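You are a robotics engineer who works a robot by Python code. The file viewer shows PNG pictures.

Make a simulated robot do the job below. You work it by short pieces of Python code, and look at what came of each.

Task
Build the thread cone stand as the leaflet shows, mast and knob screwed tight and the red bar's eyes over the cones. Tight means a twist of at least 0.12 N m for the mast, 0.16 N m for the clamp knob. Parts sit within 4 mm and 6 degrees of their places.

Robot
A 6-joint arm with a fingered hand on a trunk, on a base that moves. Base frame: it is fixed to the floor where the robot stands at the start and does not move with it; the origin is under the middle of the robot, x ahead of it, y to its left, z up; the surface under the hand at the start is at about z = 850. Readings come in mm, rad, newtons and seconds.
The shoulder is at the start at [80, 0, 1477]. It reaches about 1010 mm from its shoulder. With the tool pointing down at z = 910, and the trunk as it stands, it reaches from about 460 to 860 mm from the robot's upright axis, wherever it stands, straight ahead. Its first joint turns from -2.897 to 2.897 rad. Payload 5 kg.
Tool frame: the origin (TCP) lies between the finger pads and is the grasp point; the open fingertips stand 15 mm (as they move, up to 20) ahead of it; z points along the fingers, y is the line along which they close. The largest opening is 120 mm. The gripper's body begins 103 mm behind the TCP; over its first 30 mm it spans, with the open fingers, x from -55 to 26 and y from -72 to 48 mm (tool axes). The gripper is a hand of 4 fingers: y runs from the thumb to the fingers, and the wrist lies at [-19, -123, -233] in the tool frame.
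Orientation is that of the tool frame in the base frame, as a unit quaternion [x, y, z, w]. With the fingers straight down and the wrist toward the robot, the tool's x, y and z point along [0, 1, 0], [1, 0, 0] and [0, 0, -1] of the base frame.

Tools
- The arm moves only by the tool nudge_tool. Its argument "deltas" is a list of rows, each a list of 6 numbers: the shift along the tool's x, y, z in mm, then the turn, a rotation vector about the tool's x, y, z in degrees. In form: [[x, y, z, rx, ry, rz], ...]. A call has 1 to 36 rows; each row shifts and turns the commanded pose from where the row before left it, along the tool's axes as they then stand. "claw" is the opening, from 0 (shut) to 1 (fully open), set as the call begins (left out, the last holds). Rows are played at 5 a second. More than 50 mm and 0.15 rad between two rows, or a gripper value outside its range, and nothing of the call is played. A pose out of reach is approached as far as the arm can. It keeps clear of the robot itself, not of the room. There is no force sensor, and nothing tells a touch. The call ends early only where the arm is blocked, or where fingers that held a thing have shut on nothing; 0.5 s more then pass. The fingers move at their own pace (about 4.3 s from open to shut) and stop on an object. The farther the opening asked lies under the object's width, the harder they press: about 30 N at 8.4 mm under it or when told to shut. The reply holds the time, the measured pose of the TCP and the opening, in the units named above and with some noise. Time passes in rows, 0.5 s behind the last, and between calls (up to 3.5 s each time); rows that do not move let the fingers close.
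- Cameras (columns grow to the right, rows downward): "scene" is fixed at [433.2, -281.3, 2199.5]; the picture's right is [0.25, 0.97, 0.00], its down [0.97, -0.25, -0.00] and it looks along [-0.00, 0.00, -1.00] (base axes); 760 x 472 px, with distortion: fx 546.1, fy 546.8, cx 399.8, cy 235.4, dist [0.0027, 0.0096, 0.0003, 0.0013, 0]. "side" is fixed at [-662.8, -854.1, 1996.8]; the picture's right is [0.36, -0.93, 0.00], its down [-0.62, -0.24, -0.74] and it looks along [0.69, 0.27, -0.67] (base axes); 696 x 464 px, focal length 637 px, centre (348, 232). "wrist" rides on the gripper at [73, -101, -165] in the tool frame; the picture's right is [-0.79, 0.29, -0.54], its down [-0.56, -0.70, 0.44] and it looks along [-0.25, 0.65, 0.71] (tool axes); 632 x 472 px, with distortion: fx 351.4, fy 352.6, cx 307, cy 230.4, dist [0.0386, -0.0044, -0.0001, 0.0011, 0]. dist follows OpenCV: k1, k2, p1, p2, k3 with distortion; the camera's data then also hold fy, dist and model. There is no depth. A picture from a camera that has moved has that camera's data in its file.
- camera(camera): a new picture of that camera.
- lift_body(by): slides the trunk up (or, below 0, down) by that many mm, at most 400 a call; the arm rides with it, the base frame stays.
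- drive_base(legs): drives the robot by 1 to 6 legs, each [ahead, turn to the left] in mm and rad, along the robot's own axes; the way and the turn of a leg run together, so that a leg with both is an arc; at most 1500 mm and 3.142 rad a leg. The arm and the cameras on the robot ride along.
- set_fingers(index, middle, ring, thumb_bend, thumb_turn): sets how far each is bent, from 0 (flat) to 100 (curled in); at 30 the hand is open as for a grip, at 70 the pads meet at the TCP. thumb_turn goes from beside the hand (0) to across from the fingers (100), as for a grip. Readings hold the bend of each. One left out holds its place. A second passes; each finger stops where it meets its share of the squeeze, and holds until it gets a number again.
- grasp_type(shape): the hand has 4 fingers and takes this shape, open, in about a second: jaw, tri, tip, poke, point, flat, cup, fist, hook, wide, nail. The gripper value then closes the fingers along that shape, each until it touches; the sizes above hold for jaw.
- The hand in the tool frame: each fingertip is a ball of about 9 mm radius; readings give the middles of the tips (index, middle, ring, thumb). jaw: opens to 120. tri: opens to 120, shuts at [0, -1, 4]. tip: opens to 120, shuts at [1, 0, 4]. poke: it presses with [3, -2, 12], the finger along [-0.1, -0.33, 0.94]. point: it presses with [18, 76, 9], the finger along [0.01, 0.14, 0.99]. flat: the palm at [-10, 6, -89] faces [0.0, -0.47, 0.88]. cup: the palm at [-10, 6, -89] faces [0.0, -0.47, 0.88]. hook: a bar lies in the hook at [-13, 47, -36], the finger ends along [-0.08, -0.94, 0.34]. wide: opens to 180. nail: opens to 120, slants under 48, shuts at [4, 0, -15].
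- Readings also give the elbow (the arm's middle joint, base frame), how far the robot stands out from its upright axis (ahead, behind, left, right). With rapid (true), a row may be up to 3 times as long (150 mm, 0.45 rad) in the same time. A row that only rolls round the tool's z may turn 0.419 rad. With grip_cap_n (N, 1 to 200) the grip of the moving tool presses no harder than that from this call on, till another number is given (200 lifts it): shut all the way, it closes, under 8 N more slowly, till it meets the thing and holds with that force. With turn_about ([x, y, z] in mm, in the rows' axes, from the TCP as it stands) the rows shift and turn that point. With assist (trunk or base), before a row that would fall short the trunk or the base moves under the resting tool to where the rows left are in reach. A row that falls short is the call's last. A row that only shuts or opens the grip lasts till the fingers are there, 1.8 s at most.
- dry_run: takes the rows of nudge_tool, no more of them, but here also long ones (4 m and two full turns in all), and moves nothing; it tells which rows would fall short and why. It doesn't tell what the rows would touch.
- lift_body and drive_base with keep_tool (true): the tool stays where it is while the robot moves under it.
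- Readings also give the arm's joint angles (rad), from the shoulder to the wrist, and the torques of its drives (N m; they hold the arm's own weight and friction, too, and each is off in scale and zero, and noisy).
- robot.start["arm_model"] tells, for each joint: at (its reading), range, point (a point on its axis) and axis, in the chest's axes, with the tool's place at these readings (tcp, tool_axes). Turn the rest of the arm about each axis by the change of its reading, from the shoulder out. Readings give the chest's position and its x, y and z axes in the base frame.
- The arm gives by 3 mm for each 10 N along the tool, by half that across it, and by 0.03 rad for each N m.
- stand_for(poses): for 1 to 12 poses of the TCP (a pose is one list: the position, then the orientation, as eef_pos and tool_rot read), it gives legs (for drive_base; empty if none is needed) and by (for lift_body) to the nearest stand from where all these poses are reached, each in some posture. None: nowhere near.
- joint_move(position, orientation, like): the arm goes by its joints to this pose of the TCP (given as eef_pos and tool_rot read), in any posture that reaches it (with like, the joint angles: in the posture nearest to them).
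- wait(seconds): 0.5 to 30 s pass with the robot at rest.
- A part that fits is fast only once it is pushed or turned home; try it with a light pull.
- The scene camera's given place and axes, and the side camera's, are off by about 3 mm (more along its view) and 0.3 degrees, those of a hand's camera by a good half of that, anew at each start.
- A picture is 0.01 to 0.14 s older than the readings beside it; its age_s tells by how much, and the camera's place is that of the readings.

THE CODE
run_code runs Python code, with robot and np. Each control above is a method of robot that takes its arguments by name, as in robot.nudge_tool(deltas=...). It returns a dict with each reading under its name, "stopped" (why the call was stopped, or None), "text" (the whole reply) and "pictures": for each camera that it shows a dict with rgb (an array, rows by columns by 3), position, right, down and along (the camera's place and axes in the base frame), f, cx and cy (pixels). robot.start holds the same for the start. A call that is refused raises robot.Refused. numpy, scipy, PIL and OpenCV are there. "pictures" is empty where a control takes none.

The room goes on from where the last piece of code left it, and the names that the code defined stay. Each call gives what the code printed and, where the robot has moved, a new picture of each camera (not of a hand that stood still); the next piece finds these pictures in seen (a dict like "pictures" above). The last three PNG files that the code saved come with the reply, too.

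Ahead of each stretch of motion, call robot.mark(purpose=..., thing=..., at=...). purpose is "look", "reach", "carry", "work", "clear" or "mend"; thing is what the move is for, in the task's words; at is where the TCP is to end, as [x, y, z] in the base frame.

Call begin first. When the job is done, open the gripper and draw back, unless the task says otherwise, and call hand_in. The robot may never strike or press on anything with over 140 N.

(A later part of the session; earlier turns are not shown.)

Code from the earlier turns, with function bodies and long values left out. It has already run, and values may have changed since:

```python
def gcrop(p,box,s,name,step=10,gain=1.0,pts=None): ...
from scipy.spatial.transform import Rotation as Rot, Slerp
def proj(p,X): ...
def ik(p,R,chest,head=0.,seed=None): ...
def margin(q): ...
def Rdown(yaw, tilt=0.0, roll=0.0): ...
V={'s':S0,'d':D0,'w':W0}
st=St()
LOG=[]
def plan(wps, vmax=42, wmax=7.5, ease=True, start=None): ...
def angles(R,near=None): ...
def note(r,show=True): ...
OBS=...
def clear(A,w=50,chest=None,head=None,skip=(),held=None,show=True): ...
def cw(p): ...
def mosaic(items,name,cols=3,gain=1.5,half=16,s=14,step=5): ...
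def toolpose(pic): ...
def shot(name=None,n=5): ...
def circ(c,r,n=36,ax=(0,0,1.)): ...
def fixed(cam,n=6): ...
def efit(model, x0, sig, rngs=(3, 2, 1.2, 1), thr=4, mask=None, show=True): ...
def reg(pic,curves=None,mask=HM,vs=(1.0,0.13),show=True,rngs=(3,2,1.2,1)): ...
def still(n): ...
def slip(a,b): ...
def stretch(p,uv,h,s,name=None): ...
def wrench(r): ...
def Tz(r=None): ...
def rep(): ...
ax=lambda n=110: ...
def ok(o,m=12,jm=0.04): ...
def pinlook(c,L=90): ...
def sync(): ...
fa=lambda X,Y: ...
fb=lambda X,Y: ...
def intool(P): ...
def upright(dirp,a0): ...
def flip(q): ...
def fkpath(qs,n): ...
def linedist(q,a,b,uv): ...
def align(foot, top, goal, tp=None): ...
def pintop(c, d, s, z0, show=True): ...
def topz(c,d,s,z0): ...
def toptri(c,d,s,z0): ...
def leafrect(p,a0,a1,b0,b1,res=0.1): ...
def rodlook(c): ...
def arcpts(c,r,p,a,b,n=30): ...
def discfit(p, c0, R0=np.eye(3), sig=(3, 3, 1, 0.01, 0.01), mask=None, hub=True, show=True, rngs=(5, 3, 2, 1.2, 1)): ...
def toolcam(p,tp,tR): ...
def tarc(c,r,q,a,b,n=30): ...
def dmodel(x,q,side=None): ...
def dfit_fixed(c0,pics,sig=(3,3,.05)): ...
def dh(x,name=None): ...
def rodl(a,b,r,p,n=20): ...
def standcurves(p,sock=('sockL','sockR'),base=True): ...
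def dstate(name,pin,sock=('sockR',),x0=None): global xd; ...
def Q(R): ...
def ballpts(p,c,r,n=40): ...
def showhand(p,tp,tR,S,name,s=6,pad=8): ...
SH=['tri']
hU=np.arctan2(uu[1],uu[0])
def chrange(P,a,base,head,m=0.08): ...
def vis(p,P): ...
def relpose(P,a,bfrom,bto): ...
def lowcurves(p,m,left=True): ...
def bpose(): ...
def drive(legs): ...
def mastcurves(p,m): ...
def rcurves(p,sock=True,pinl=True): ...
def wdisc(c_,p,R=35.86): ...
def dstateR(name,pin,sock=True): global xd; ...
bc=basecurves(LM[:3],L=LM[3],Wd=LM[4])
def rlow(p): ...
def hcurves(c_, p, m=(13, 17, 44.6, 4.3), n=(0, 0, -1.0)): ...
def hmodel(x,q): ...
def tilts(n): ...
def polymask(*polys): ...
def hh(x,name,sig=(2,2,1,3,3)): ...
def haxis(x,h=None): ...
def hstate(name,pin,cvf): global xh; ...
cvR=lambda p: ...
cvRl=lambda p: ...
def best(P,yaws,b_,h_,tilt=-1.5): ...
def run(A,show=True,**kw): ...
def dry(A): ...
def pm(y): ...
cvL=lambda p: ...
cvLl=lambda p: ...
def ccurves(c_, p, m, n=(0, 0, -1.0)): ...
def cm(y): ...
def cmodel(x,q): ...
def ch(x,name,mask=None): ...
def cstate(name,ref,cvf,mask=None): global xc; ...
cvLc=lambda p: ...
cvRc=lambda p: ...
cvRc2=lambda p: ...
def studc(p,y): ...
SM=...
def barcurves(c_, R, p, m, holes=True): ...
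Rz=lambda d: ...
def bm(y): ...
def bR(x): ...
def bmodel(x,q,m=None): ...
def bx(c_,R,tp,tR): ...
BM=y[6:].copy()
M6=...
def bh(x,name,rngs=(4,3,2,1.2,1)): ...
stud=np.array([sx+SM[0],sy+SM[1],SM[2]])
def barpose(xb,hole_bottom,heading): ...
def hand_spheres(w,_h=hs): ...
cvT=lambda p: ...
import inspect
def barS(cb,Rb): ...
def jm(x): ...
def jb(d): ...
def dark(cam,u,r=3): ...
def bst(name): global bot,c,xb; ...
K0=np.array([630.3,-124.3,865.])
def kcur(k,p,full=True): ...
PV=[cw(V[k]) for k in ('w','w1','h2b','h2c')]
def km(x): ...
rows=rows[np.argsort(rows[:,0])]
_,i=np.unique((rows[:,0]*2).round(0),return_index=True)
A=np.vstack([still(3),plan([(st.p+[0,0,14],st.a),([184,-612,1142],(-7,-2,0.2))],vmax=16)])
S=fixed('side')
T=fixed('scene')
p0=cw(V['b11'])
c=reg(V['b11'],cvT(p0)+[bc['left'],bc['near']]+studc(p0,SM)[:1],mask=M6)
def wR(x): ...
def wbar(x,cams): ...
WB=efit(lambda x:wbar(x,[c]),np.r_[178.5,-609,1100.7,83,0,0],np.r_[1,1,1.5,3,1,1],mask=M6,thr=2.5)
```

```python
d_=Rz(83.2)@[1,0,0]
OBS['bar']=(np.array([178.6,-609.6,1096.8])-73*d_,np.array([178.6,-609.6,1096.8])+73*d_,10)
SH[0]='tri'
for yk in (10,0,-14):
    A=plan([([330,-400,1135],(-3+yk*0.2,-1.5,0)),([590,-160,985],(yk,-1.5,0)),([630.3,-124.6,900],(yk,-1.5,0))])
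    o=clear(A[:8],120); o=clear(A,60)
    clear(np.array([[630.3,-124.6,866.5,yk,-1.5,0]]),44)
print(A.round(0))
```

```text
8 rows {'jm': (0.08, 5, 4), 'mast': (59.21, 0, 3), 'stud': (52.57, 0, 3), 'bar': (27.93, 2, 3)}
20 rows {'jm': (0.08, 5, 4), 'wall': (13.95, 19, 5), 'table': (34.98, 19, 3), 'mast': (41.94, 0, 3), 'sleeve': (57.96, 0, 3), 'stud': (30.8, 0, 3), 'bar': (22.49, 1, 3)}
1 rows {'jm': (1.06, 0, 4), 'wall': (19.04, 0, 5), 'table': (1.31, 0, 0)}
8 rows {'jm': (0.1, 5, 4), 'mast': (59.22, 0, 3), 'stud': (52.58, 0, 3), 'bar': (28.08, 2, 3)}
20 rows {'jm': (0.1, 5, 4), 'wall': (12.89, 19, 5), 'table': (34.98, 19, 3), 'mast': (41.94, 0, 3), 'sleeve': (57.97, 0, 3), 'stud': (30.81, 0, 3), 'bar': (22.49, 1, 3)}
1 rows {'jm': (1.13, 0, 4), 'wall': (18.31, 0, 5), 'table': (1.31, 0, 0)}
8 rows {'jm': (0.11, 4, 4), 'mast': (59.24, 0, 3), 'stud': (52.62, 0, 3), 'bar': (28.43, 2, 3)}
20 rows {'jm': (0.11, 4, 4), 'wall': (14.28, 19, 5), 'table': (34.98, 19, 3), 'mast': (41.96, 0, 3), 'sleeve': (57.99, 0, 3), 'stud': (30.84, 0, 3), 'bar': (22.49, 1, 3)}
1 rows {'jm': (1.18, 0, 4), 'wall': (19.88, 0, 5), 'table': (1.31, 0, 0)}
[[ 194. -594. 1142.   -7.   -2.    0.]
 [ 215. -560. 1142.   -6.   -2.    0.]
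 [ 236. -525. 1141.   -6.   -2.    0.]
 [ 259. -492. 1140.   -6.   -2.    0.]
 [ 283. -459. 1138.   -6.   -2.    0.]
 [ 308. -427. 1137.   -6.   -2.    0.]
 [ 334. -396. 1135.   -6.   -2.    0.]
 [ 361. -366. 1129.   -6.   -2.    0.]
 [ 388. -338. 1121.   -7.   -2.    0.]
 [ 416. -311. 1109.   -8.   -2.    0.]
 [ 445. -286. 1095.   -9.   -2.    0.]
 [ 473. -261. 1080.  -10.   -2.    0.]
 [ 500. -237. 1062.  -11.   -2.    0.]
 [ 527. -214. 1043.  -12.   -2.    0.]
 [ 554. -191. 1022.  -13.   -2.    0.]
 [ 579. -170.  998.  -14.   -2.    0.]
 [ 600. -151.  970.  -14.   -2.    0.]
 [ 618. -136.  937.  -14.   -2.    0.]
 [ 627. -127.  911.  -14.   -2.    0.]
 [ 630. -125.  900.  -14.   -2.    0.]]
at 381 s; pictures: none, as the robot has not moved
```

```python
A=plan([([330,-400,1137],(-4,-1.5,0)),([590,-160,985],(6,-1.5,0)),([631.3,-124.6,893],(8,-1.5,0))])
o=clear(A,44)
if dry(A) and ok(o):
    robot.mark(purpose='reach',thing='clamp knob',at=[630.3,-124.6,866.5])
    r=robot.grasp_type(shape='tri'); note(r)
    run(A,claw=0.335)
    shot('k1',8)
```

```text
20 rows {'jm': (0.1, 5, 4), 'wall': (17.81, 19, 5), 'table': (27.81, 19, 0), 'mast': (39.29, 0, 3), 'sleeve': (56.15, 0, 3), 'stud': (27.01, 0, 3), 'bar': (21.9, 1, 3)}
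every row is in reach
fingertips at the last pose, as now bent (base frame): [[654.0, -119.0, 909.0], [625.0, -139.0, 949.0], [625.0, -160.0, 959.0], [602.0, -127.0, 909.0]]
t 382.3 stop None pos [181.5, -612.3, 1143.0] err [-2.5 -0.3  1. ] ang [-7.2 -1.9  0. ] w 111.9 bend [32.0, 32.0, 95.0, 34.0, 97.0] chest [6.6, 28.3, 1556.6] 
   tips [[10.4, 65.1, 5.2], [-11.1, 65.8, 4.5], [-33.1, -8.2, -66.0], [1.4, -68.2, 3.0]] tq [-0.08, 27.32, -0.55, 9.77, 0.94, 0.27, -0.01]
t 387.1 stop None pos [629.2, -127.3, 892.9] err [-2.1 -2.7 -0.1] ang [ 7.5 -1.5 -0.1] w 40.7 bend [57.0, 57.0, 95.0, 56.0, 100.0] chest [6.7, 28.5, 1556.6] 
   tips [[10.9, 29.1, 4.5], [-11.0, 29.9, 3.5], [-33.3, -8.5, -64.2], [0.7, -29.7, 2.9]] tq [0.12, 16.71, -0.33, 10.92, 0.46, 1.02, -0.12]
tool [ 629.5 -129.4  893.1] [ 7.55 -1.43 -0.16] off [-1.8 -4.8  0.1]
at 387 s; pictures: scene, wrist, side
```

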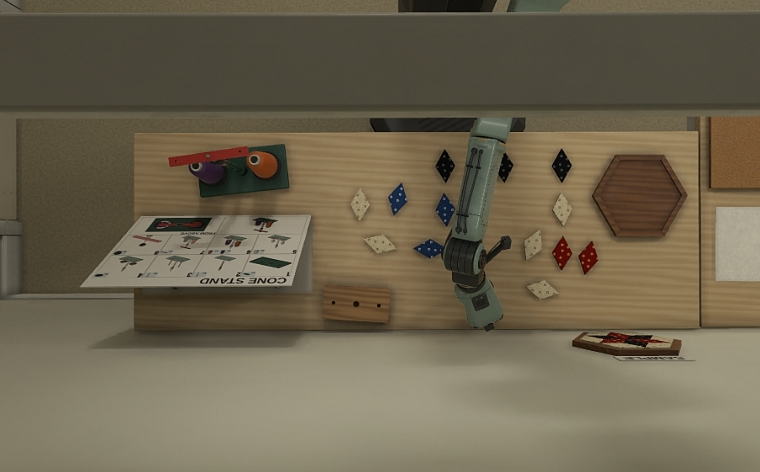

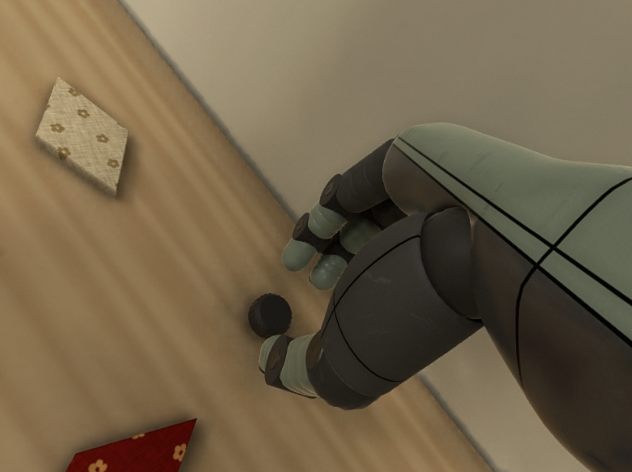

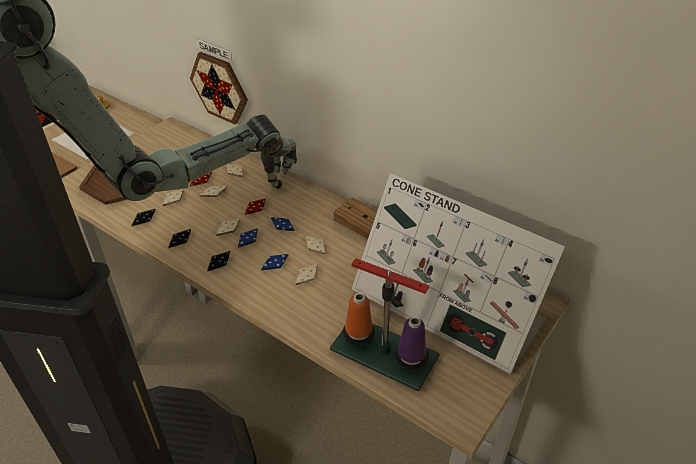

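```python
shot('k1',16); p=cw(V['k1'])
gcrop(p,(235,280,305,350),14,'w0.png',gain=2.4)
def kcur2(k,p,ax=None):
    # k: x,y,z bottom, z head low, z head up, z top, R, Rtop (heights over the bottom)
    x,y,z,h0,h1,h2,R,Rt=k
    P=lambda h:np.array([x,y,z+h])
    return [arcpts(P(h2),Rt,p,135,225,16),arcpts(P(h0),R,p,-85,85,30)]+rodl(P(h0+1),P(h1-1),R,p,5)+[arcpts(P(h1),R,p,95,120,6),arcpts(P(h1),R,p,240,265,6)]
K2=np.r_[630.3,-124.6,851,6.3,14.2,16,13,11.5]
K2=efit(lambda x:[(p,proj(p,k)) for k in kcur2(x,p)],K2,np.r_[3,3,.7,.7,.7,.7,.1,.7],rngs=(5,3,2,1.2,1),thr=2)
gcrop(p,(235,280,305,350),14,'w.png',gain=2.4,pts=np.vstack([proj(p,k) for k in kcur2(K2,p)+[circ(K2[:3]+[0,0,K2[5]],K2[7],30),circ(K2[:3]+[0,0,K2[4]],K2[6],30)]]))
```

```text
tool [ 629.5 -129.4  893.1] [ 7.55 -1.43 -0.16] off [-1.8 -4.8  0.1]
fit [ 630.01 -127.    851.46    5.95   14.64   16.38   13.11   11.93] sd [0.46 0.22 0.65 0.53 0.49 0.56 0.07 0.4 ] n 65 med 0.16
at 387 s; pictures: w0.png, w.png
```

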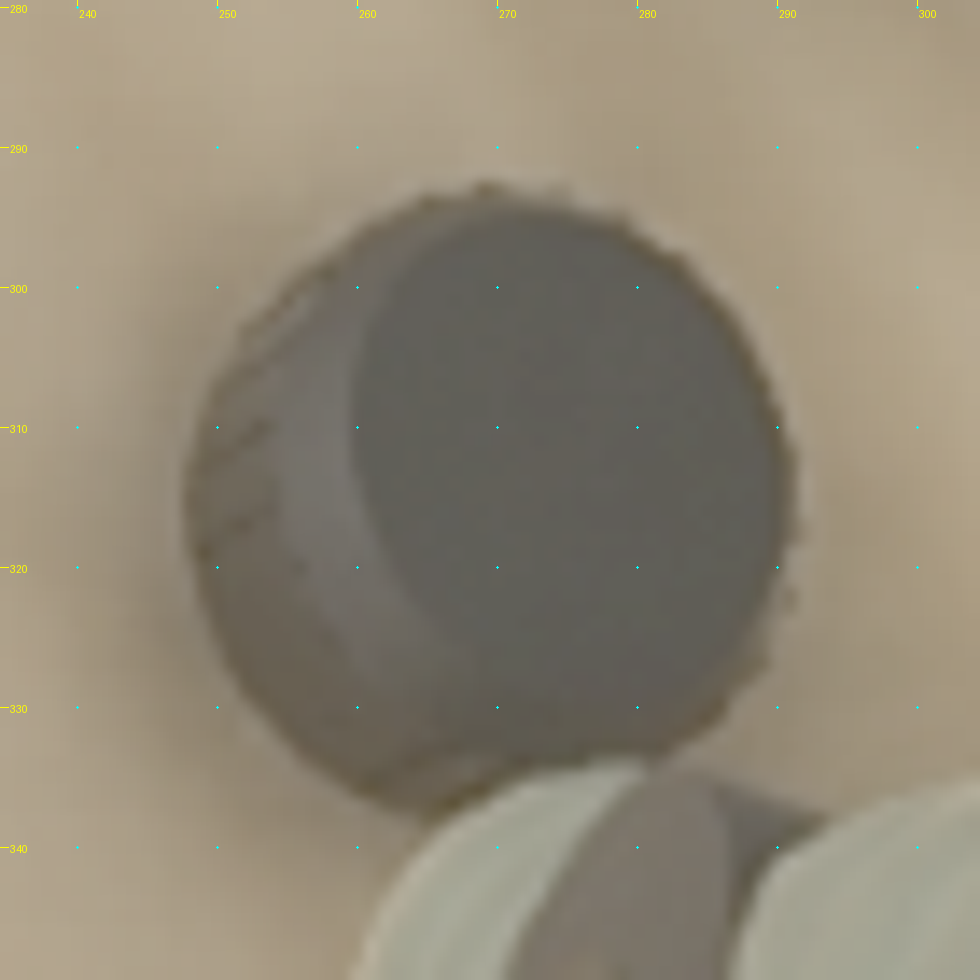

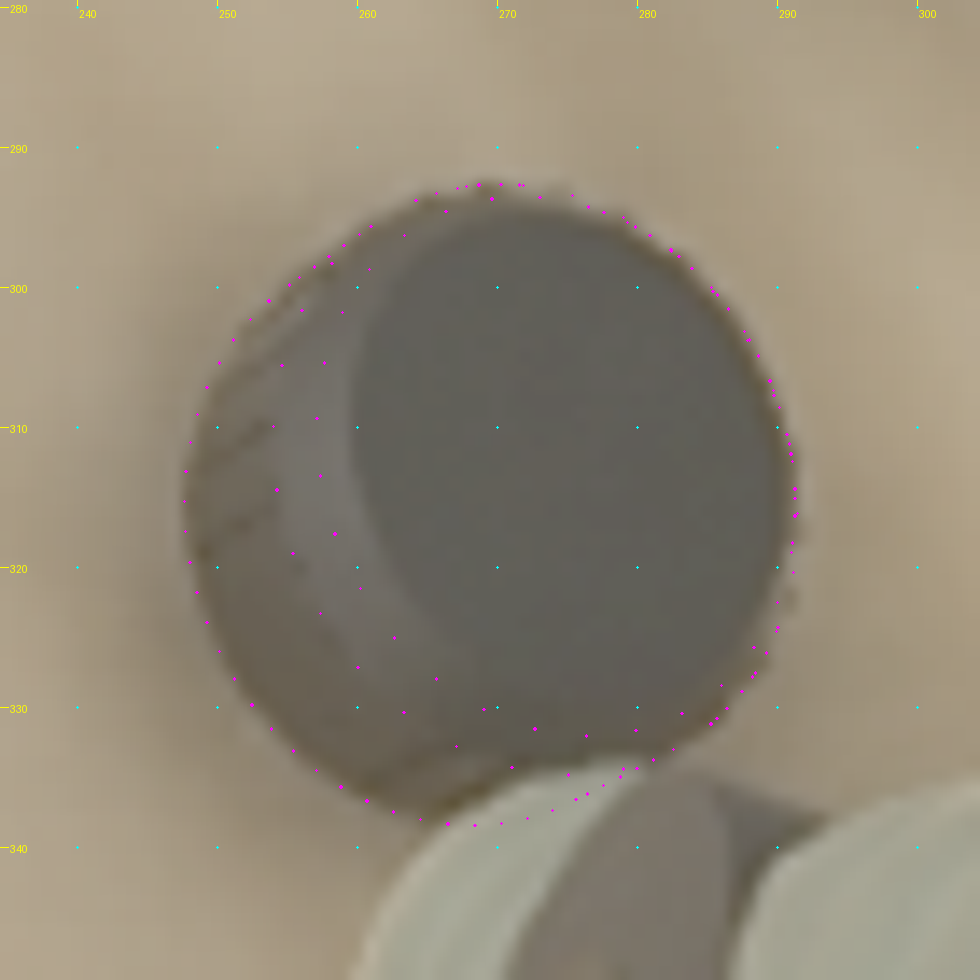

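```python
def kcur3(pos,m,p,R_=np.eye(3),neck=False):
    h0,h1,h2,R,Rt,rn=m
    q={'position':R_.T@(p['position']-pos)}; P=lambda h:np.array([0,0,h*1.])
    cv=[arcpts(P(h2),Rt,q,120,240,20),arcpts(P(h0),R,q,-85,85,30)]+rodl(P(h0+1),P(h1-1),R,q,5)+[arcpts(P(h2),Rt,q,-90,90,24),arcpts(P(h1),R,q,-50,50,14)]
    if neck: cv.append(arcpts(P(0),rn,q,-55,55,12))
    return [k@R_.T+pos for k in cv]
MK=polymask([(262,341),(270,335),(280,332),(340,330),(340,420),(255,420)])
def km(x):
    out=[(p,proj(p,k)) for k in kcur3(x[:3],x[3:9],p)]
    for i,q in enumerate(PV): out+=[(q,proj(q,k)+x[9+2*i:11+2*i]) for k in kcur3(np.array([630.3,-124.6,851]),x[3:9],q,neck=i>=2)]
    return out
kx=efit(km,np.r_[630,-127,851,6,14.5,17,13,10.8,8.5,np.zeros(8)],np.r_[3,3,1,1,1,1,.3,1,1,np.full(8,1.0)],rngs=(2,1.5,1.2,1),thr=1.0,mask=MK)
KM=kx[3:9].copy()
gcrop(p,(235,280,305,350),14,'w.png',gain=2.4,pts=np.vstack([m[1] for m in km(kx) if m[0] is p]))
mosaic([(q,proj(q,K0),np.vstack([m[1] for m in km(kx) if m[0] is q]),22) for i,q in enumerate(PV)],'m.png',cols=2,gain=2.0,half=22,s=12)
print('knob rel. tool',kx[:3]-st.tp)
```

```text
fit [ 630.12 -127.08  850.76    6.45   15.32   18.23   13.15   11.08    8.77   -0.67    0.71   -0.65    0.16    0.35    0.57   -0.53   -0.66] sd [0.35 0.16 0.6  0.32 0.31 0.31 0.05 0.04 0.53 0.08 0.15 0.08 0.12 0.18 0.25 0.18 0.24] n 497 med 0.13
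knob rel. tool [  0.664   2.287 -42.293]
at 387 s; pictures: w.png, m.png
```

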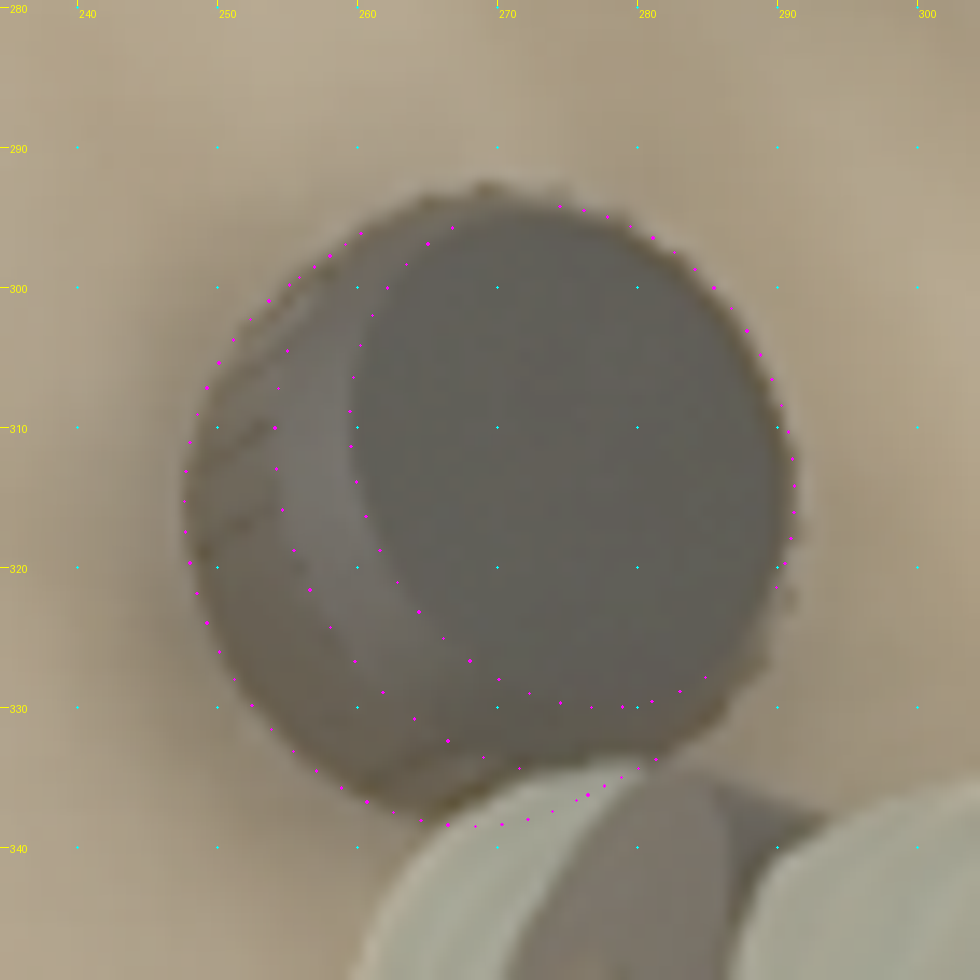

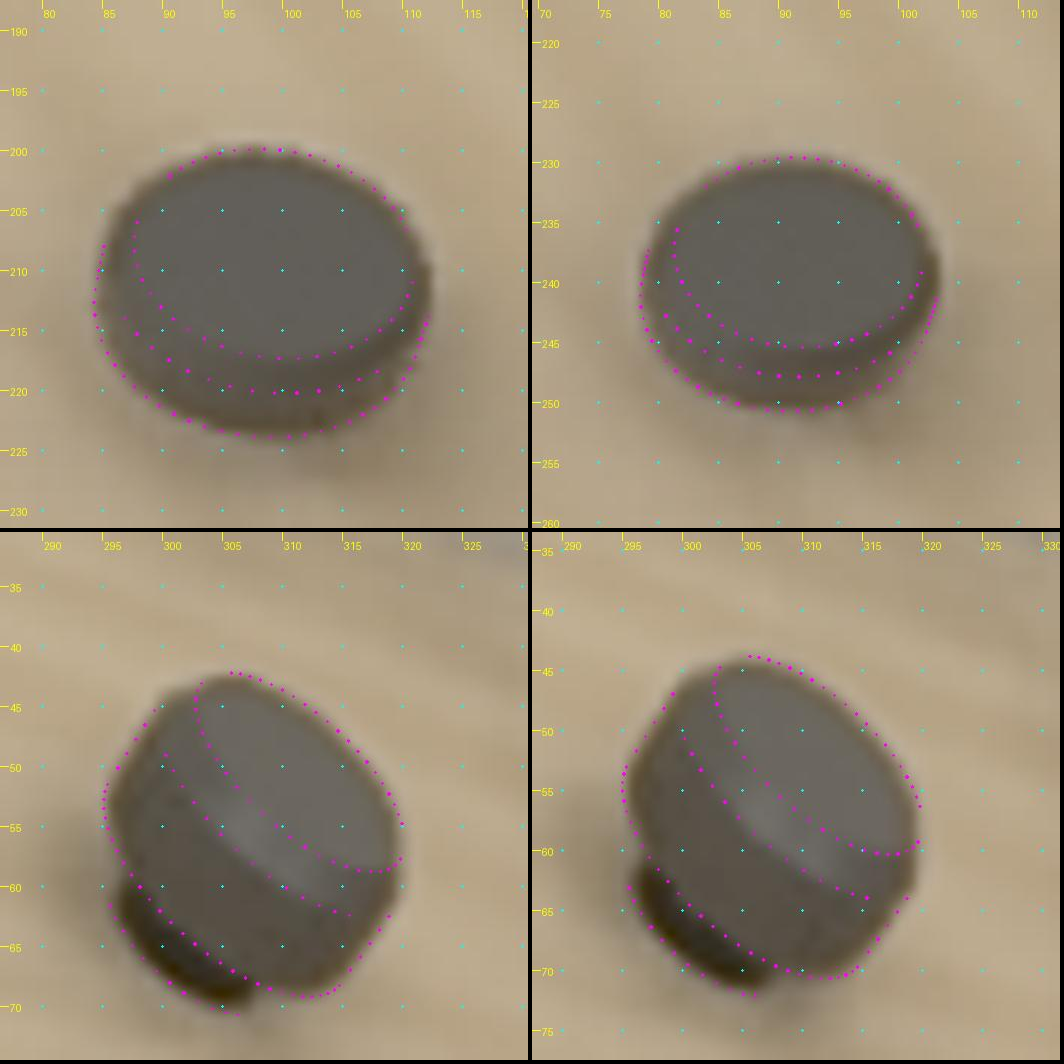

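```python
tg=st.p+[0,2.0,-26.0]
run(plan([(st.p+[0,1.8,-12],st.a),(tg,st.a)],vmax=10))
def kw_(name,x0,sig=(3,3,1.5),mask=None):
    shot(name,12); p=cw(V[name])
    x=efit(lambda x:[(p,proj(p,k)) for k in kcur3(x,KM,p)],x0,np.array(sig,float),rngs=(3,2,1.2,1),thr=1.0,mask=MK if mask is None else mask)
    u=proj(p,x+[0,0,12]).round().astype(int)
    gcrop(p,(u[0]-55,u[1]-60,u[0]+55,u[1]+60),8,'w.png',gain=2.2,pts=np.vstack([proj(p,k) for k in kcur3(x,KM,p)]))
    print('in tool',(st.tR.T@(x-st.tp)).round(2)); return x
kp=kw_('k2',kx[:3])
```

```text
t 388.4 stop None pos [630.7, -122.7, 866.8] err [-0.6 -0.1 -0.2] ang [ 7.7 -1.4 -0. ] w 40.6 bend [57.0, 57.0, 95.0, 56.0, 100.0] chest [6.6, 28.6, 1556.6] 
   tips [[10.9, 29.1, 4.5], [-11.0, 29.9, 3.5], [-33.3, -8.5, -64.2], [0.7, -29.7, 2.9]] tq [-1.15, 17.44, -0.83, 11.31, 0.34, 0.91, -0.16]
tool [ 629.3 -124.8  866.5] [ 7.56 -1.44 -0.1 ] off [-2.  -2.2 -0.5]
fit [ 629.03 -126.26  850.64] sd [0.28 0.15 0.42] n 89 med 0.17
in tool [-1.43 -0.86 15.86]
at 388 s; pictures: scene, wrist, side, w.png
```

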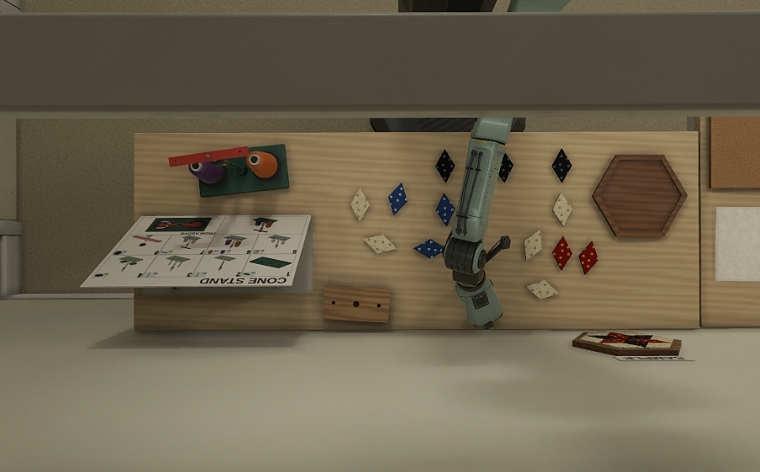

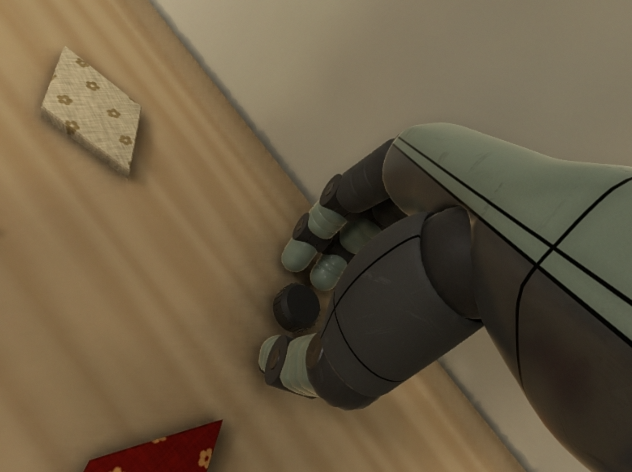

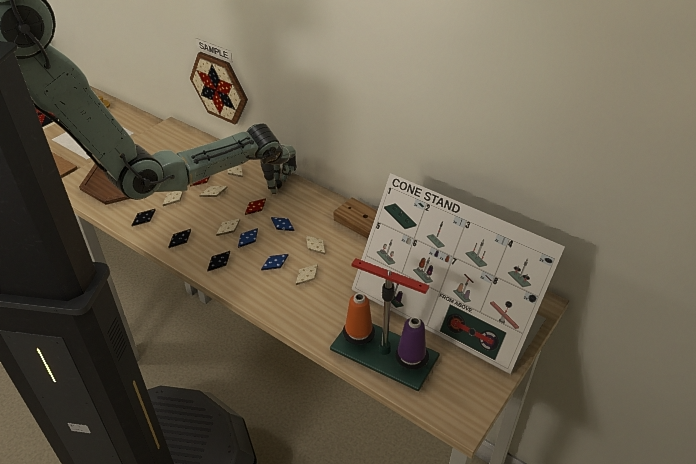

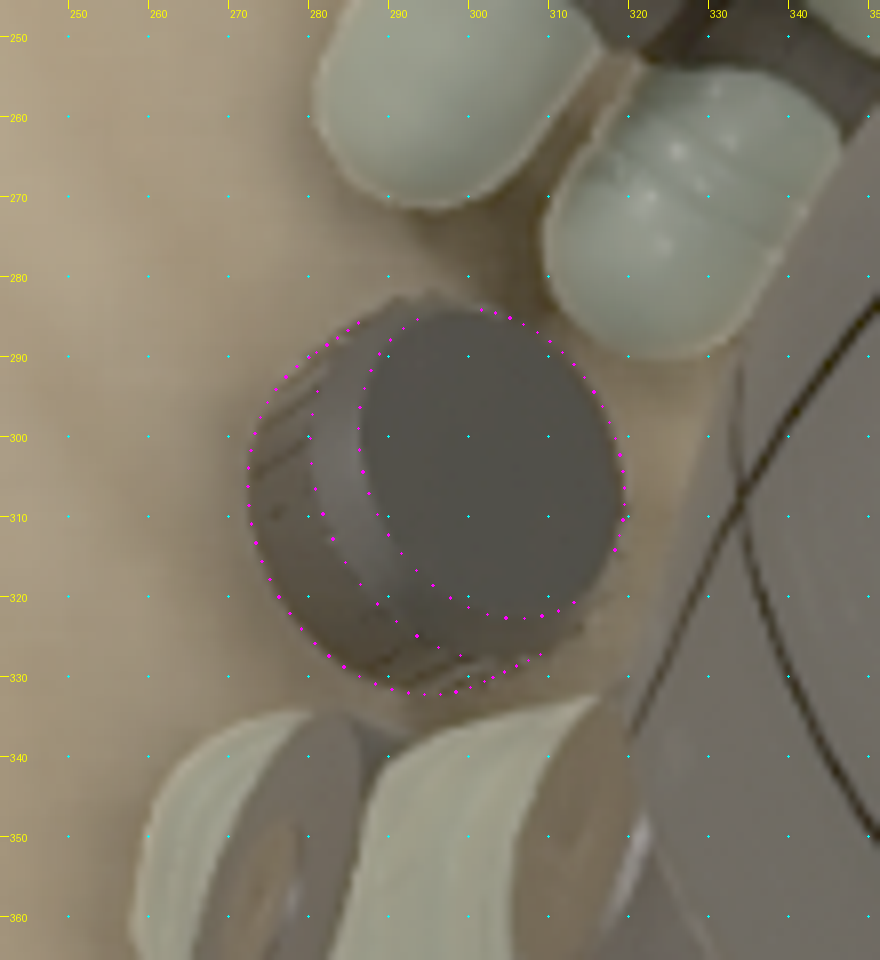

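```python
A=still(4)+[-0.7,-0.9,0.1,0,0,0]
run(A,claw=0,grip_cap_n=10)
shot('k3',12); p=cw(V['k3'])
gcrop(p,(240,240,360,370),8,'w.png',gain=2.2)
```

```text
t 389.7 stop None pos [630.9, -125.4, 867.4] err [ 0.3 -1.9  0.3] ang [ 7.7 -1.4 -0. ] w 17.0 bend [64.0, 65.0, 95.0, 63.0, 100.0] chest [6.6, 28.6, 1556.6] 
   tips [[11.3, 17.2, 5.0], [-10.7, 17.1, 5.6], [-33.3, -8.5, -64.2], [0.2, -20.7, 3.5]] tq [-0.79, 17.45, -1.02, 11.52, 0.25, 0.76, -0.1]
tool [ 629.3 -126.4  868.1] [ 7.51 -1.61 -0.07] off [-1.3 -2.9  1. ]
at 390 s; pictures: scene, wrist, side, w.png
```

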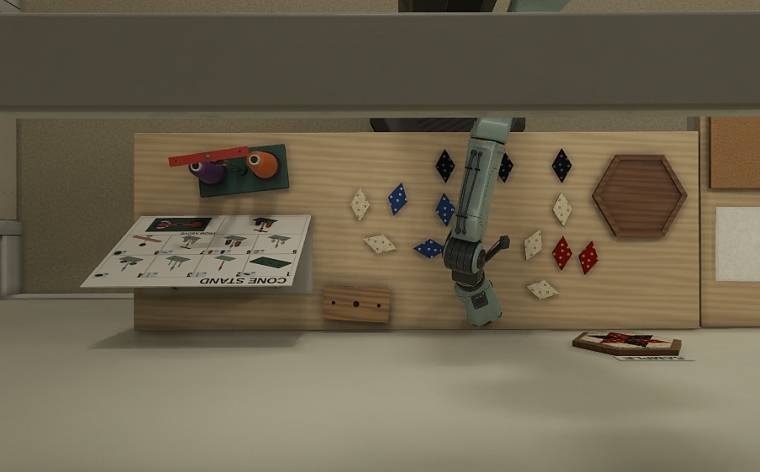

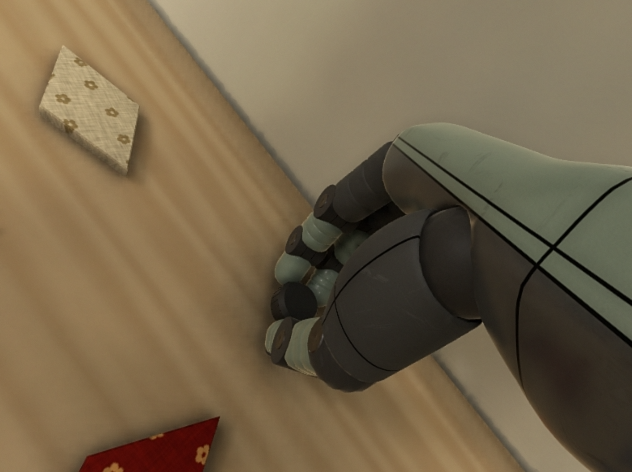

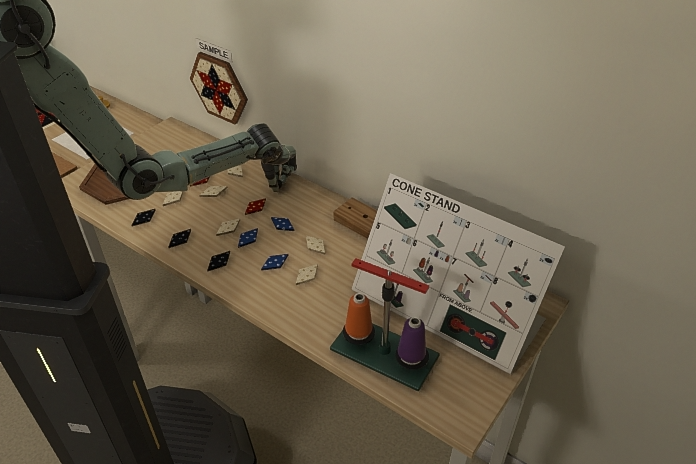

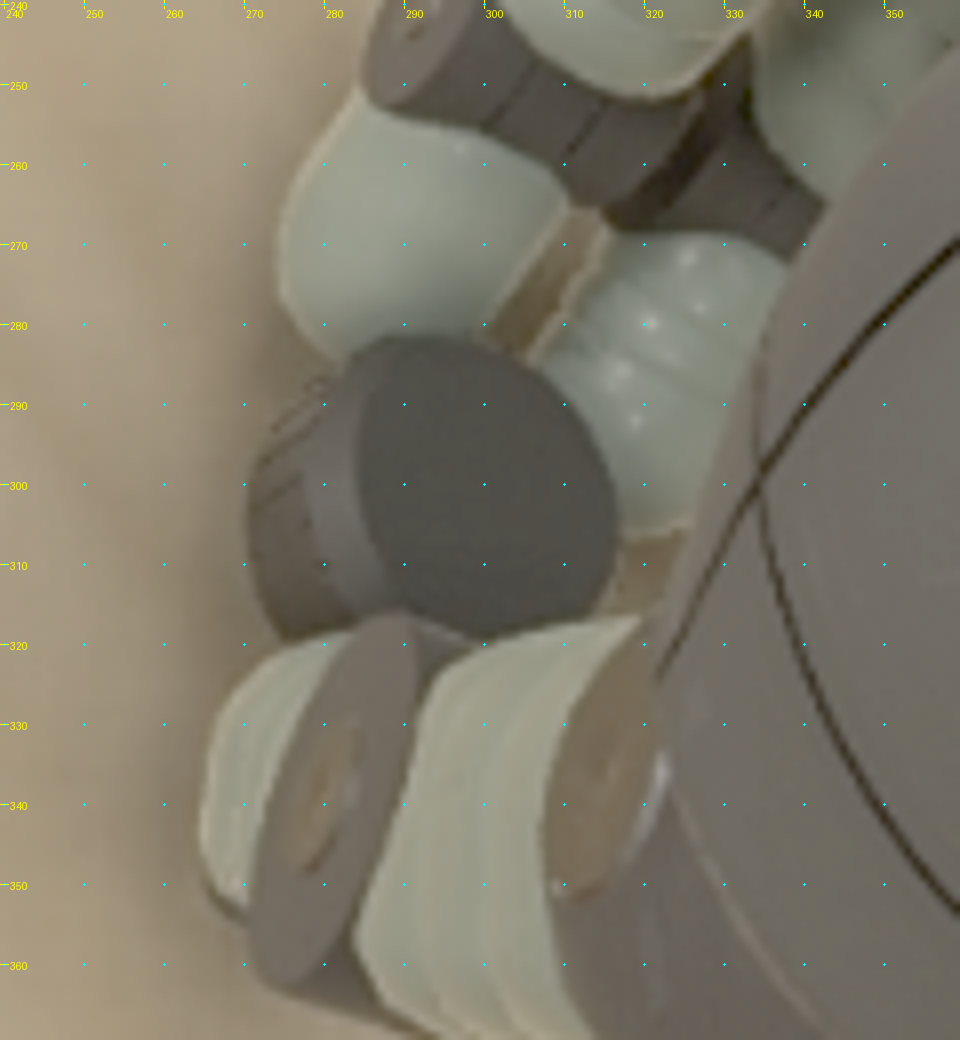

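```python
MK2=polymask([(262,325),(274,318),(288,314),(300,317.5),(320,314),(335,280),(400,280),(400,420),(255,420)])
def kR(x): return Rot.from_rotvec(np.radians([x[3],x[4],0])).as_matrix()@np.diag([1.,-1,-1])
def kmodel(x,q):
    R_=kR(x); pos=x[:3]-R_[:,2]*12
    cv=kcur3(pos,KM,q,R_); qq={'position':R_.T@(q['position']-pos)}
    return [(q,proj(q,k)) for k in cv]
def kh(x,name,draw=True):
    p=cw(V[name]); tp,tR=toolpose(V[name]); q=toolcam(p,tp,tR)
    x=efit(lambda x:kmodel(x,q),x,np.array([1,1,1.5,3,3.]),mask=MK2,rngs=(3,2,1.2,1),thr=1.0)
    if draw: gcrop(p,(230,250,350,370),8,'/tmp/w.png',gain=2.2,pts=np.vstack([m[1] for m in kmodel(x,q)]))
    print('axis in world',(tR@kR(x))[:,2].round(3),'bottom',(tp+tR@(x[:3]-kR(x)[:,2]*12)).round(1))
    return x
xk=kh(np.array([0,0,4.3,1.5,0]),'k3')
robot.mark(purpose='carry',thing='clamp knob',at=[180,-609,1128])
run(np.array([np.r_[st.p+d,st.a] for d in ([0,0,4],[-0.5,0,12],[-1.5,-1,22],[-3,-2,30])]))
shot('k4',12); xk=kh(xk,'k4')
```

```text
fit [-0.12  0.09  4.94  2.13 -0.23] sd [0.22 0.4  0.59 0.7  0.52] n 62 med 0.14
axis in world [0.008 0.006 1.   ] bottom [ 629.5 -126.6  851.2]
t 391.0 stop None pos [626.3, -125.9, 896.3] err [-1.3 -0.4 -0.8] ang [ 7.5 -1.4 -0. ] w 17.6 bend [64.0, 66.0, 100.0, 64.0, 100.0] chest [6.5, 28.6, 1556.6] 
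   tips [[10.9, 17.6, 4.9], [-10.7, 15.7, 3.7], [-33.2, -6.6, -76.1], [0.0, -18.9, 2.9]] tq [-1.1, 17.52, -0.41, 10.52, 0.33, 0.91, -0.03]
tool [ 625.6 -128.3  895.8] [ 7.55 -1.58 -0.09] off [-2.  -2.8 -1.3]
fit [-0.04  1.13  4.48  2.26 -3.58] sd [0.22 0.39 0.57 0.68 0.53] n 62 med 0.16
axis in world [0.003 0.065 0.998] bottom [ 626.8 -129.   879.3]
at 391 s; pictures: scene, wrist, side, w.png
```

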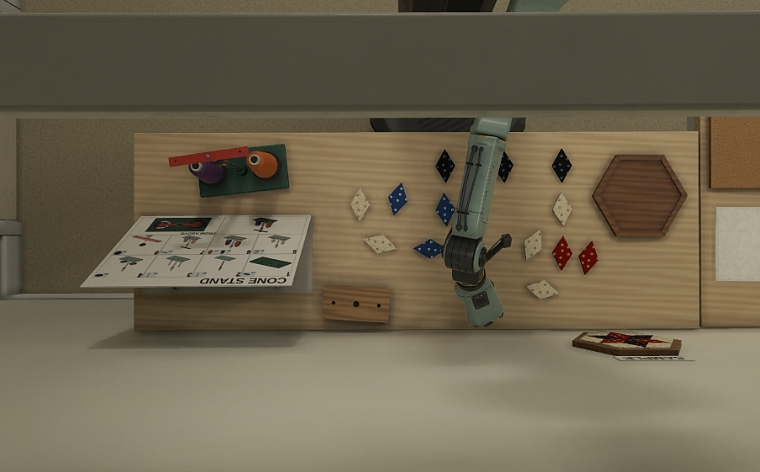

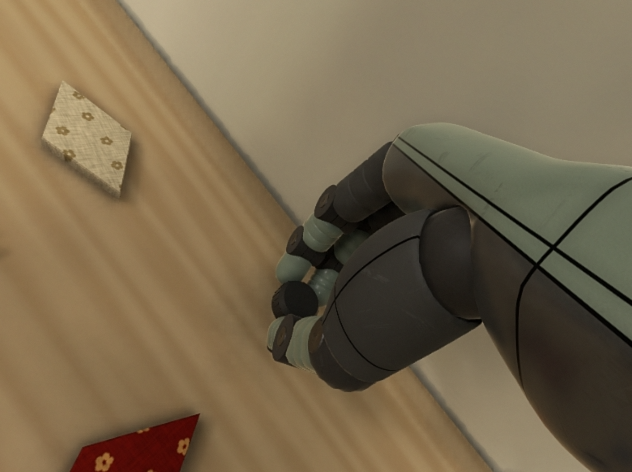

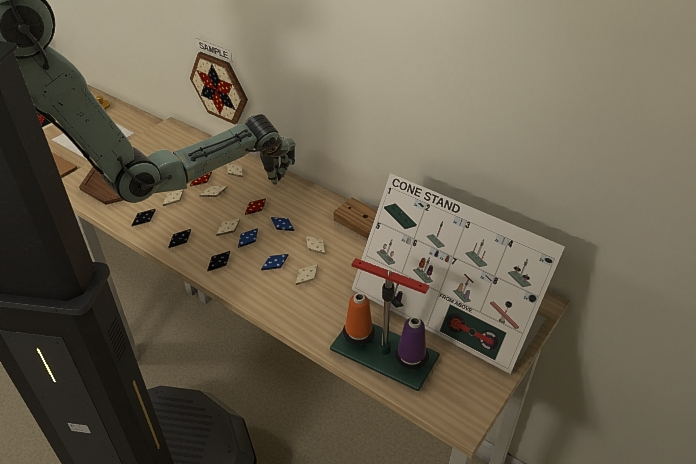

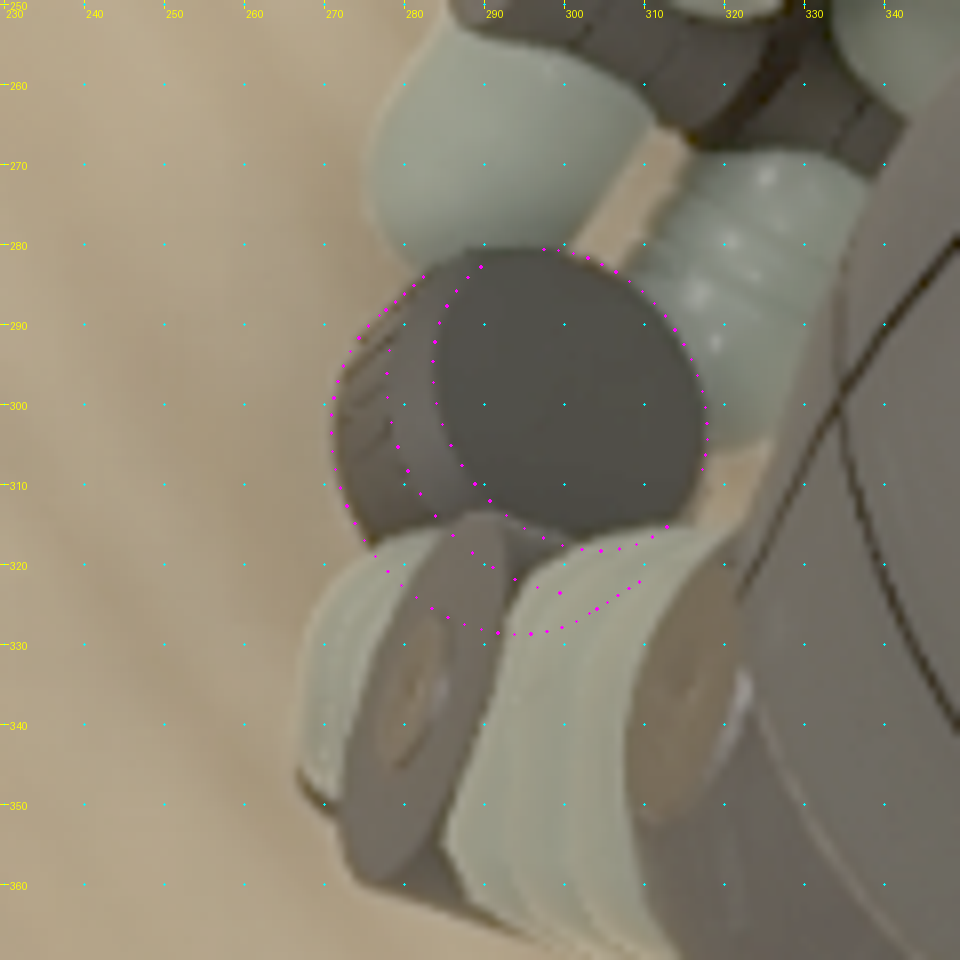

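```python
MK2=polymask([(262,322),(274,315),(288,311),(300,314.5),(320,312),(335,280),(400,280),(400,420),(255,420)])
shot('k5',12); xk=kh(xk,'k5',False)
def kpose(xk,bottom,yaw):
    # tool pose that stands the knob upright with its bottom at 'bottom'
    a=kR(xk)[:,2]; R0=Rdown(yaw,0,0); w=R0@a; ax=np.cross(w,[0,0,1]); s=np.linalg.norm(ax)
    R=Rot.from_rotvec(ax/s*np.arcsin(s)).as_matrix()@R0
    an=angles(R); an[0]+=360*round((yaw-an[0])/360)
    return np.array(bottom,float)-R@(xk[:3]-a*12),an
pk,ak=kpose(xk,stud+[0,0,13],18); print(pk,ak)
off=np.array([-2.5,0.3,1.5])
A=plan([([585,-165,1000],(8,-1.6,0.5)),([340,-395,1150],(4,-2,2.5)),(pk-off+[15,25,12],ak-[5,0,0]),(pk-off,ak)])
o=clear(A,20,held=np.array([[0,1,5,14.]])); print(A.round(0)); dry(A)
for y in (25,20,15,10,-160,-170,-180,-185,-190):
    p_,a_=kpose(xk,stud,y); q,_=ik(p_,Rdown(*a_),st.chest,st.head); print(y,None if q is None else (q.round(2),margin(q).round(2)))
```

```text
tool [ 625.6 -128.3  895.8] [ 7.55 -1.58 -0.09] off [-2.  -2.8 -1.3]
fit [-0.1   1.22  4.62  1.61 -3.52] sd [0.23 0.42 0.61 0.73 0.53] n 57 med 0.12
axis in world [-0.008  0.062  0.998] bottom [ 627.  -129.   879.2]
[ 177.302 -609.576 1140.763] [17.951 -1.609  3.52 ]
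20 rows {'jm': (-9.0, 19, 0), 'wall': (26.23, 0, 21), 'table': (45.77, 0, 23), 'mast': (25.37, 19, 23), 'sleeve': (43.85, 19, 23), 'stud': (10.41, 19, 23), 'bar': (13.56, 19, 23)}
[[ 623. -130.  917.    8.   -2.    0.]
 [ 610. -142.  954.    8.   -2.    0.]
 [ 593. -158.  988.    8.   -2.    0.]
 [ 571. -178. 1017.    8.   -2.    1.]
 [ 547. -199. 1043.    8.   -2.    1.]
 [ 520. -223. 1065.    7.   -2.    1.]
 [ 493. -247. 1085.    6.   -2.    1.]
 [ 466. -272. 1103.    6.   -2.    2.]
 [ 438. -297. 1119.    5.   -2.    2.]
 [ 409. -324. 1132.    5.   -2.    2.]
 [ 381. -352. 1143.    4.   -2.    2.]
 [ 352. -382. 1149.    4.   -2.    2.]
 [ 325. -413. 1150.    4.   -2.    3.]
 [ 298. -444. 1151.    5.   -2.    3.]
 [ 273. -477. 1151.    6.   -2.    3.]
 [ 247. -510. 1151.    7.   -2.    3.]
 [ 223. -543. 1151.    9.   -2.    3.]
 [ 200. -577. 1151.   12.   -2.    4.]
 [ 185. -601. 1145.   16.   -2.    4.]
 [ 180. -610. 1139.   18.   -2.    4.]]
would fall short: row 15 (row 15: joint 5 at its end (1 is at the shoulder); short by 10.0 mm and 0.017 rad; another posture of the arm reaches the last pose; with assist the robot looks for a place from which the rows are in reach)
fingertips at the last pose, as now bent (base frame): [[191.0, -593.0, 1137.0], [196.0, -615.0, 1137.0], [181.0, -648.0, 1215.0], [160.0, -615.0, 1138.0]]
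25 None
20 None
15 (array([ 1.83,  1.17,  0.  ,  0.29,  0.63, -1.71, -1.84]), array([1.03, 1.  , 0.26, 2.23, 0.3 , 1.17]))
10 (array([ 1.84,  1.05,  0.  ,  0.55,  0.66, -1.77, -1.69]), array([1.02, 1.12, 0.51, 2.2 , 0.24, 1.31]))
-160 (array([ 1.46,  0.68,  0.  ,  1.28, -0.7 , -1.82,  1.36]), array([1.4 , 1.49, 1.24, 2.16, 0.19, 1.64]))
-170 (array([ 1.46,  0.74,  0.  ,  1.15, -0.71, -1.88,  1.53]), array([1.41, 1.42, 1.12, 2.15, 0.12, 1.47]))
-180 (array([ 1.46,  0.82,  0.  ,  1.01, -0.7 , -1.94,  1.71]), array([1.41, 1.35, 0.98, 2.16, 0.07, 1.29]))
-185 (array([ 1.46,  0.86,  0.  ,  0.93, -0.69, -1.96,  1.81]), array([1.4 , 1.31, 0.9 , 2.17, 0.05, 1.19]))
-190 (array([ 1.46,  0.9 ,  0.  ,  0.84, -0.67, -1.98,  1.91]), array([1.4 , 1.26, 0.81, 2.2 , 0.03, 1.09]))
at 391 s; pictures: scene, wrist, side
```

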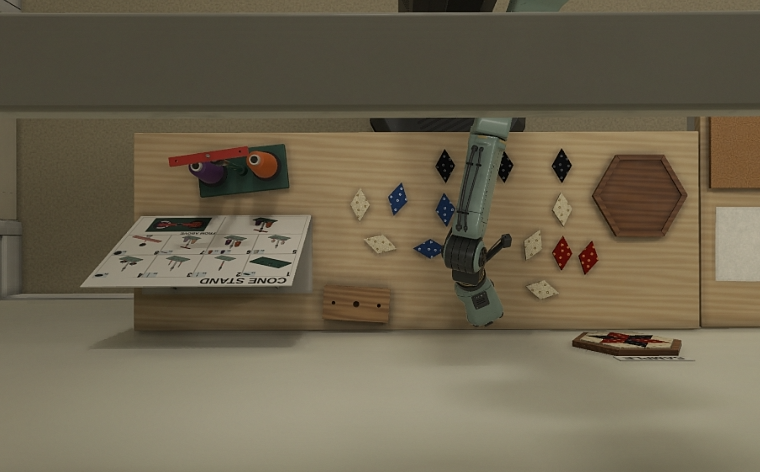

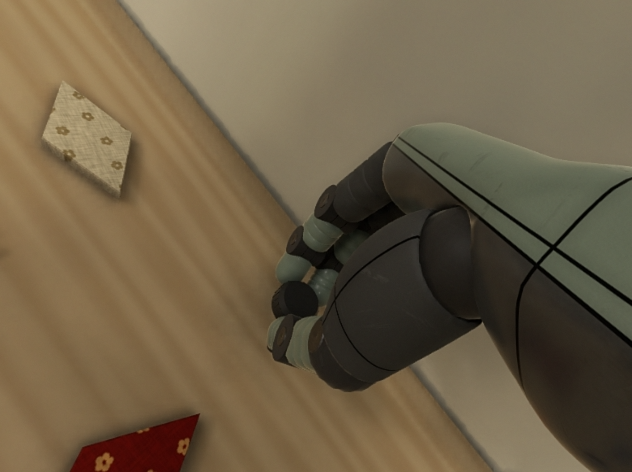

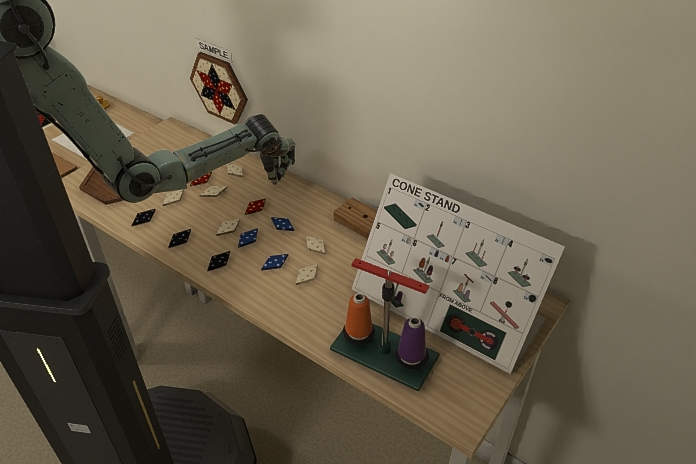

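```python
res=[]
for ye in (8,4,0):
    pk,ak=kpose(xk,stud+[0,0,12],ye)
    for ym in (0,-6,-12):
        for mid in ([340,-395,1135],[350,-430,1140]):
            A=plan([([585,-165,1000],(4+ym/3,-1.6,0.5)),(mid,(ym,-1.6,1.5)),(pk-off+[22,22,8],ak-[3-ym/4,0,0.3]),(pk-off,ak)])
            o=clear(A,20,held=np.array([[0,1,5,14.]]),show=False); print(ye,ym,mid,{k:v[:2] for k,v in o.items() if v[0]<60 and k in('jm','leaf','bar','stud')}); res.append(A)
```

```text
8 0 [340, -395, 1135] {'jm': (0.06, 14), 'stud': (9.42, 19), 'bar': (12.57, 19)}
8 0 [350, -430, 1140] {'jm': (0.09, 14), 'stud': (9.42, 19), 'bar': (12.57, 19)}
8 -6 [340, -395, 1135] {'jm': (0.09, 14), 'stud': (9.42, 19), 'bar': (12.57, 19)}
8 -6 [350, -430, 1140] {'jm': (0.12, 16), 'stud': (9.42, 19), 'bar': (12.57, 19)}
8 -12 [340, -395, 1135] {'jm': (0.12, 14), 'stud': (9.42, 19), 'bar': (12.57, 19)}
8 -12 [350, -430, 1140] {'jm': (0.14, 16), 'stud': (9.42, 19), 'bar': (12.57, 19)}
4 0 [340, -395, 1135] {'jm': (0.06, 13), 'stud': (9.42, 19), 'bar': (12.57, 19)}
4 0 [350, -430, 1140] {'jm': (0.1, 14), 'stud': (9.42, 19), 'bar': (12.57, 19)}
4 -6 [340, -395, 1135] {'jm': (0.1, 14), 'stud': (9.42, 19), 'bar': (12.57, 19)}
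4 -6 [350, -430, 1140] {'jm': (0.13, 15), 'stud': (9.42, 19), 'bar': (12.57, 19)}
4 -12 [340, -395, 1135] {'jm': (0.13, 14), 'stud': (9.42, 19), 'bar': (12.57, 19)}
4 -12 [350, -430, 1140] {'jm': (0.16, 16), 'stud': (9.42, 19), 'bar': (12.57, 19)}
0 0 [340, -395, 1135] {'jm': (0.07, 13), 'stud': (9.42, 19), 'bar': (12.57, 19)}
0 0 [350, -430, 1140] {'jm': (0.1, 13), 'stud': (9.42, 19), 'bar': (12.57, 19)}
0 -6 [340, -395, 1135] {'jm': (0.1, 13), 'stud': (9.42, 19), 'bar': (12.57, 19)}
0 -6 [350, -430, 1140] {'jm': (0.13, 14), 'stud': (9.42, 19), 'bar': (12.57, 19)}
0 -12 [340, -395, 1135] {'jm': (0.14, 14), 'stud': (9.42, 19), 'bar': (12.57, 19)}
0 -12 [350, -430, 1140] {'jm': (0.17, 15), 'stud': (9.42, 19), 'bar': (12.57, 19)}
at 391 s; pictures: none, as the robot has not moved
```

```python
A=res[3]
if dry(A):
    robot.mark(purpose='carry',thing='clamp knob',at=[180,-609,1126])
    run(A)
    shot('k6',12); xk=kh(xk,'k6')
```

```text
every row is in reach
fingertips at the last pose, as now bent (base frame): [[194.0, -596.0, 1136.0], [195.0, -618.0, 1136.0], [173.0, -648.0, 1214.0], [158.0, -612.0, 1137.0]]
t 395.4 stop None pos [179.5, -610.0, 1139.3] err [-0.2 -0.3  1. ] ang [ 7.9 -1.7  3.5] w 16.7 bend [64.0, 66.0, 100.0, 64.0, 100.0] chest [6.6, 28.0, 1556.6] 
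   tips [[10.9, 17.6, 4.9], [-11.6, 16.1, 4.4], [-33.3, -5.4, -78.3], [0.0, -18.9, 2.9]] tq [-1.13, 30.22, -0.87, 9.9, 0.72, -0.23, -0.1]
tool [ 179.5 -610.8 1140.3] [ 8.05 -1.71  3.5 ] off [-0.2 -1.1  2. ]
fit [-0.37  0.93  4.1   2.64 -2.57] sd [0.24 0.44 0.63 0.7  0.52] n 58 med 0.1
axis in world [ 0.018 -0.014  1.   ] bottom [ 180.3 -610.6 1124.2]
at 395 s; pictures: scene, wrist, side, w.png
```

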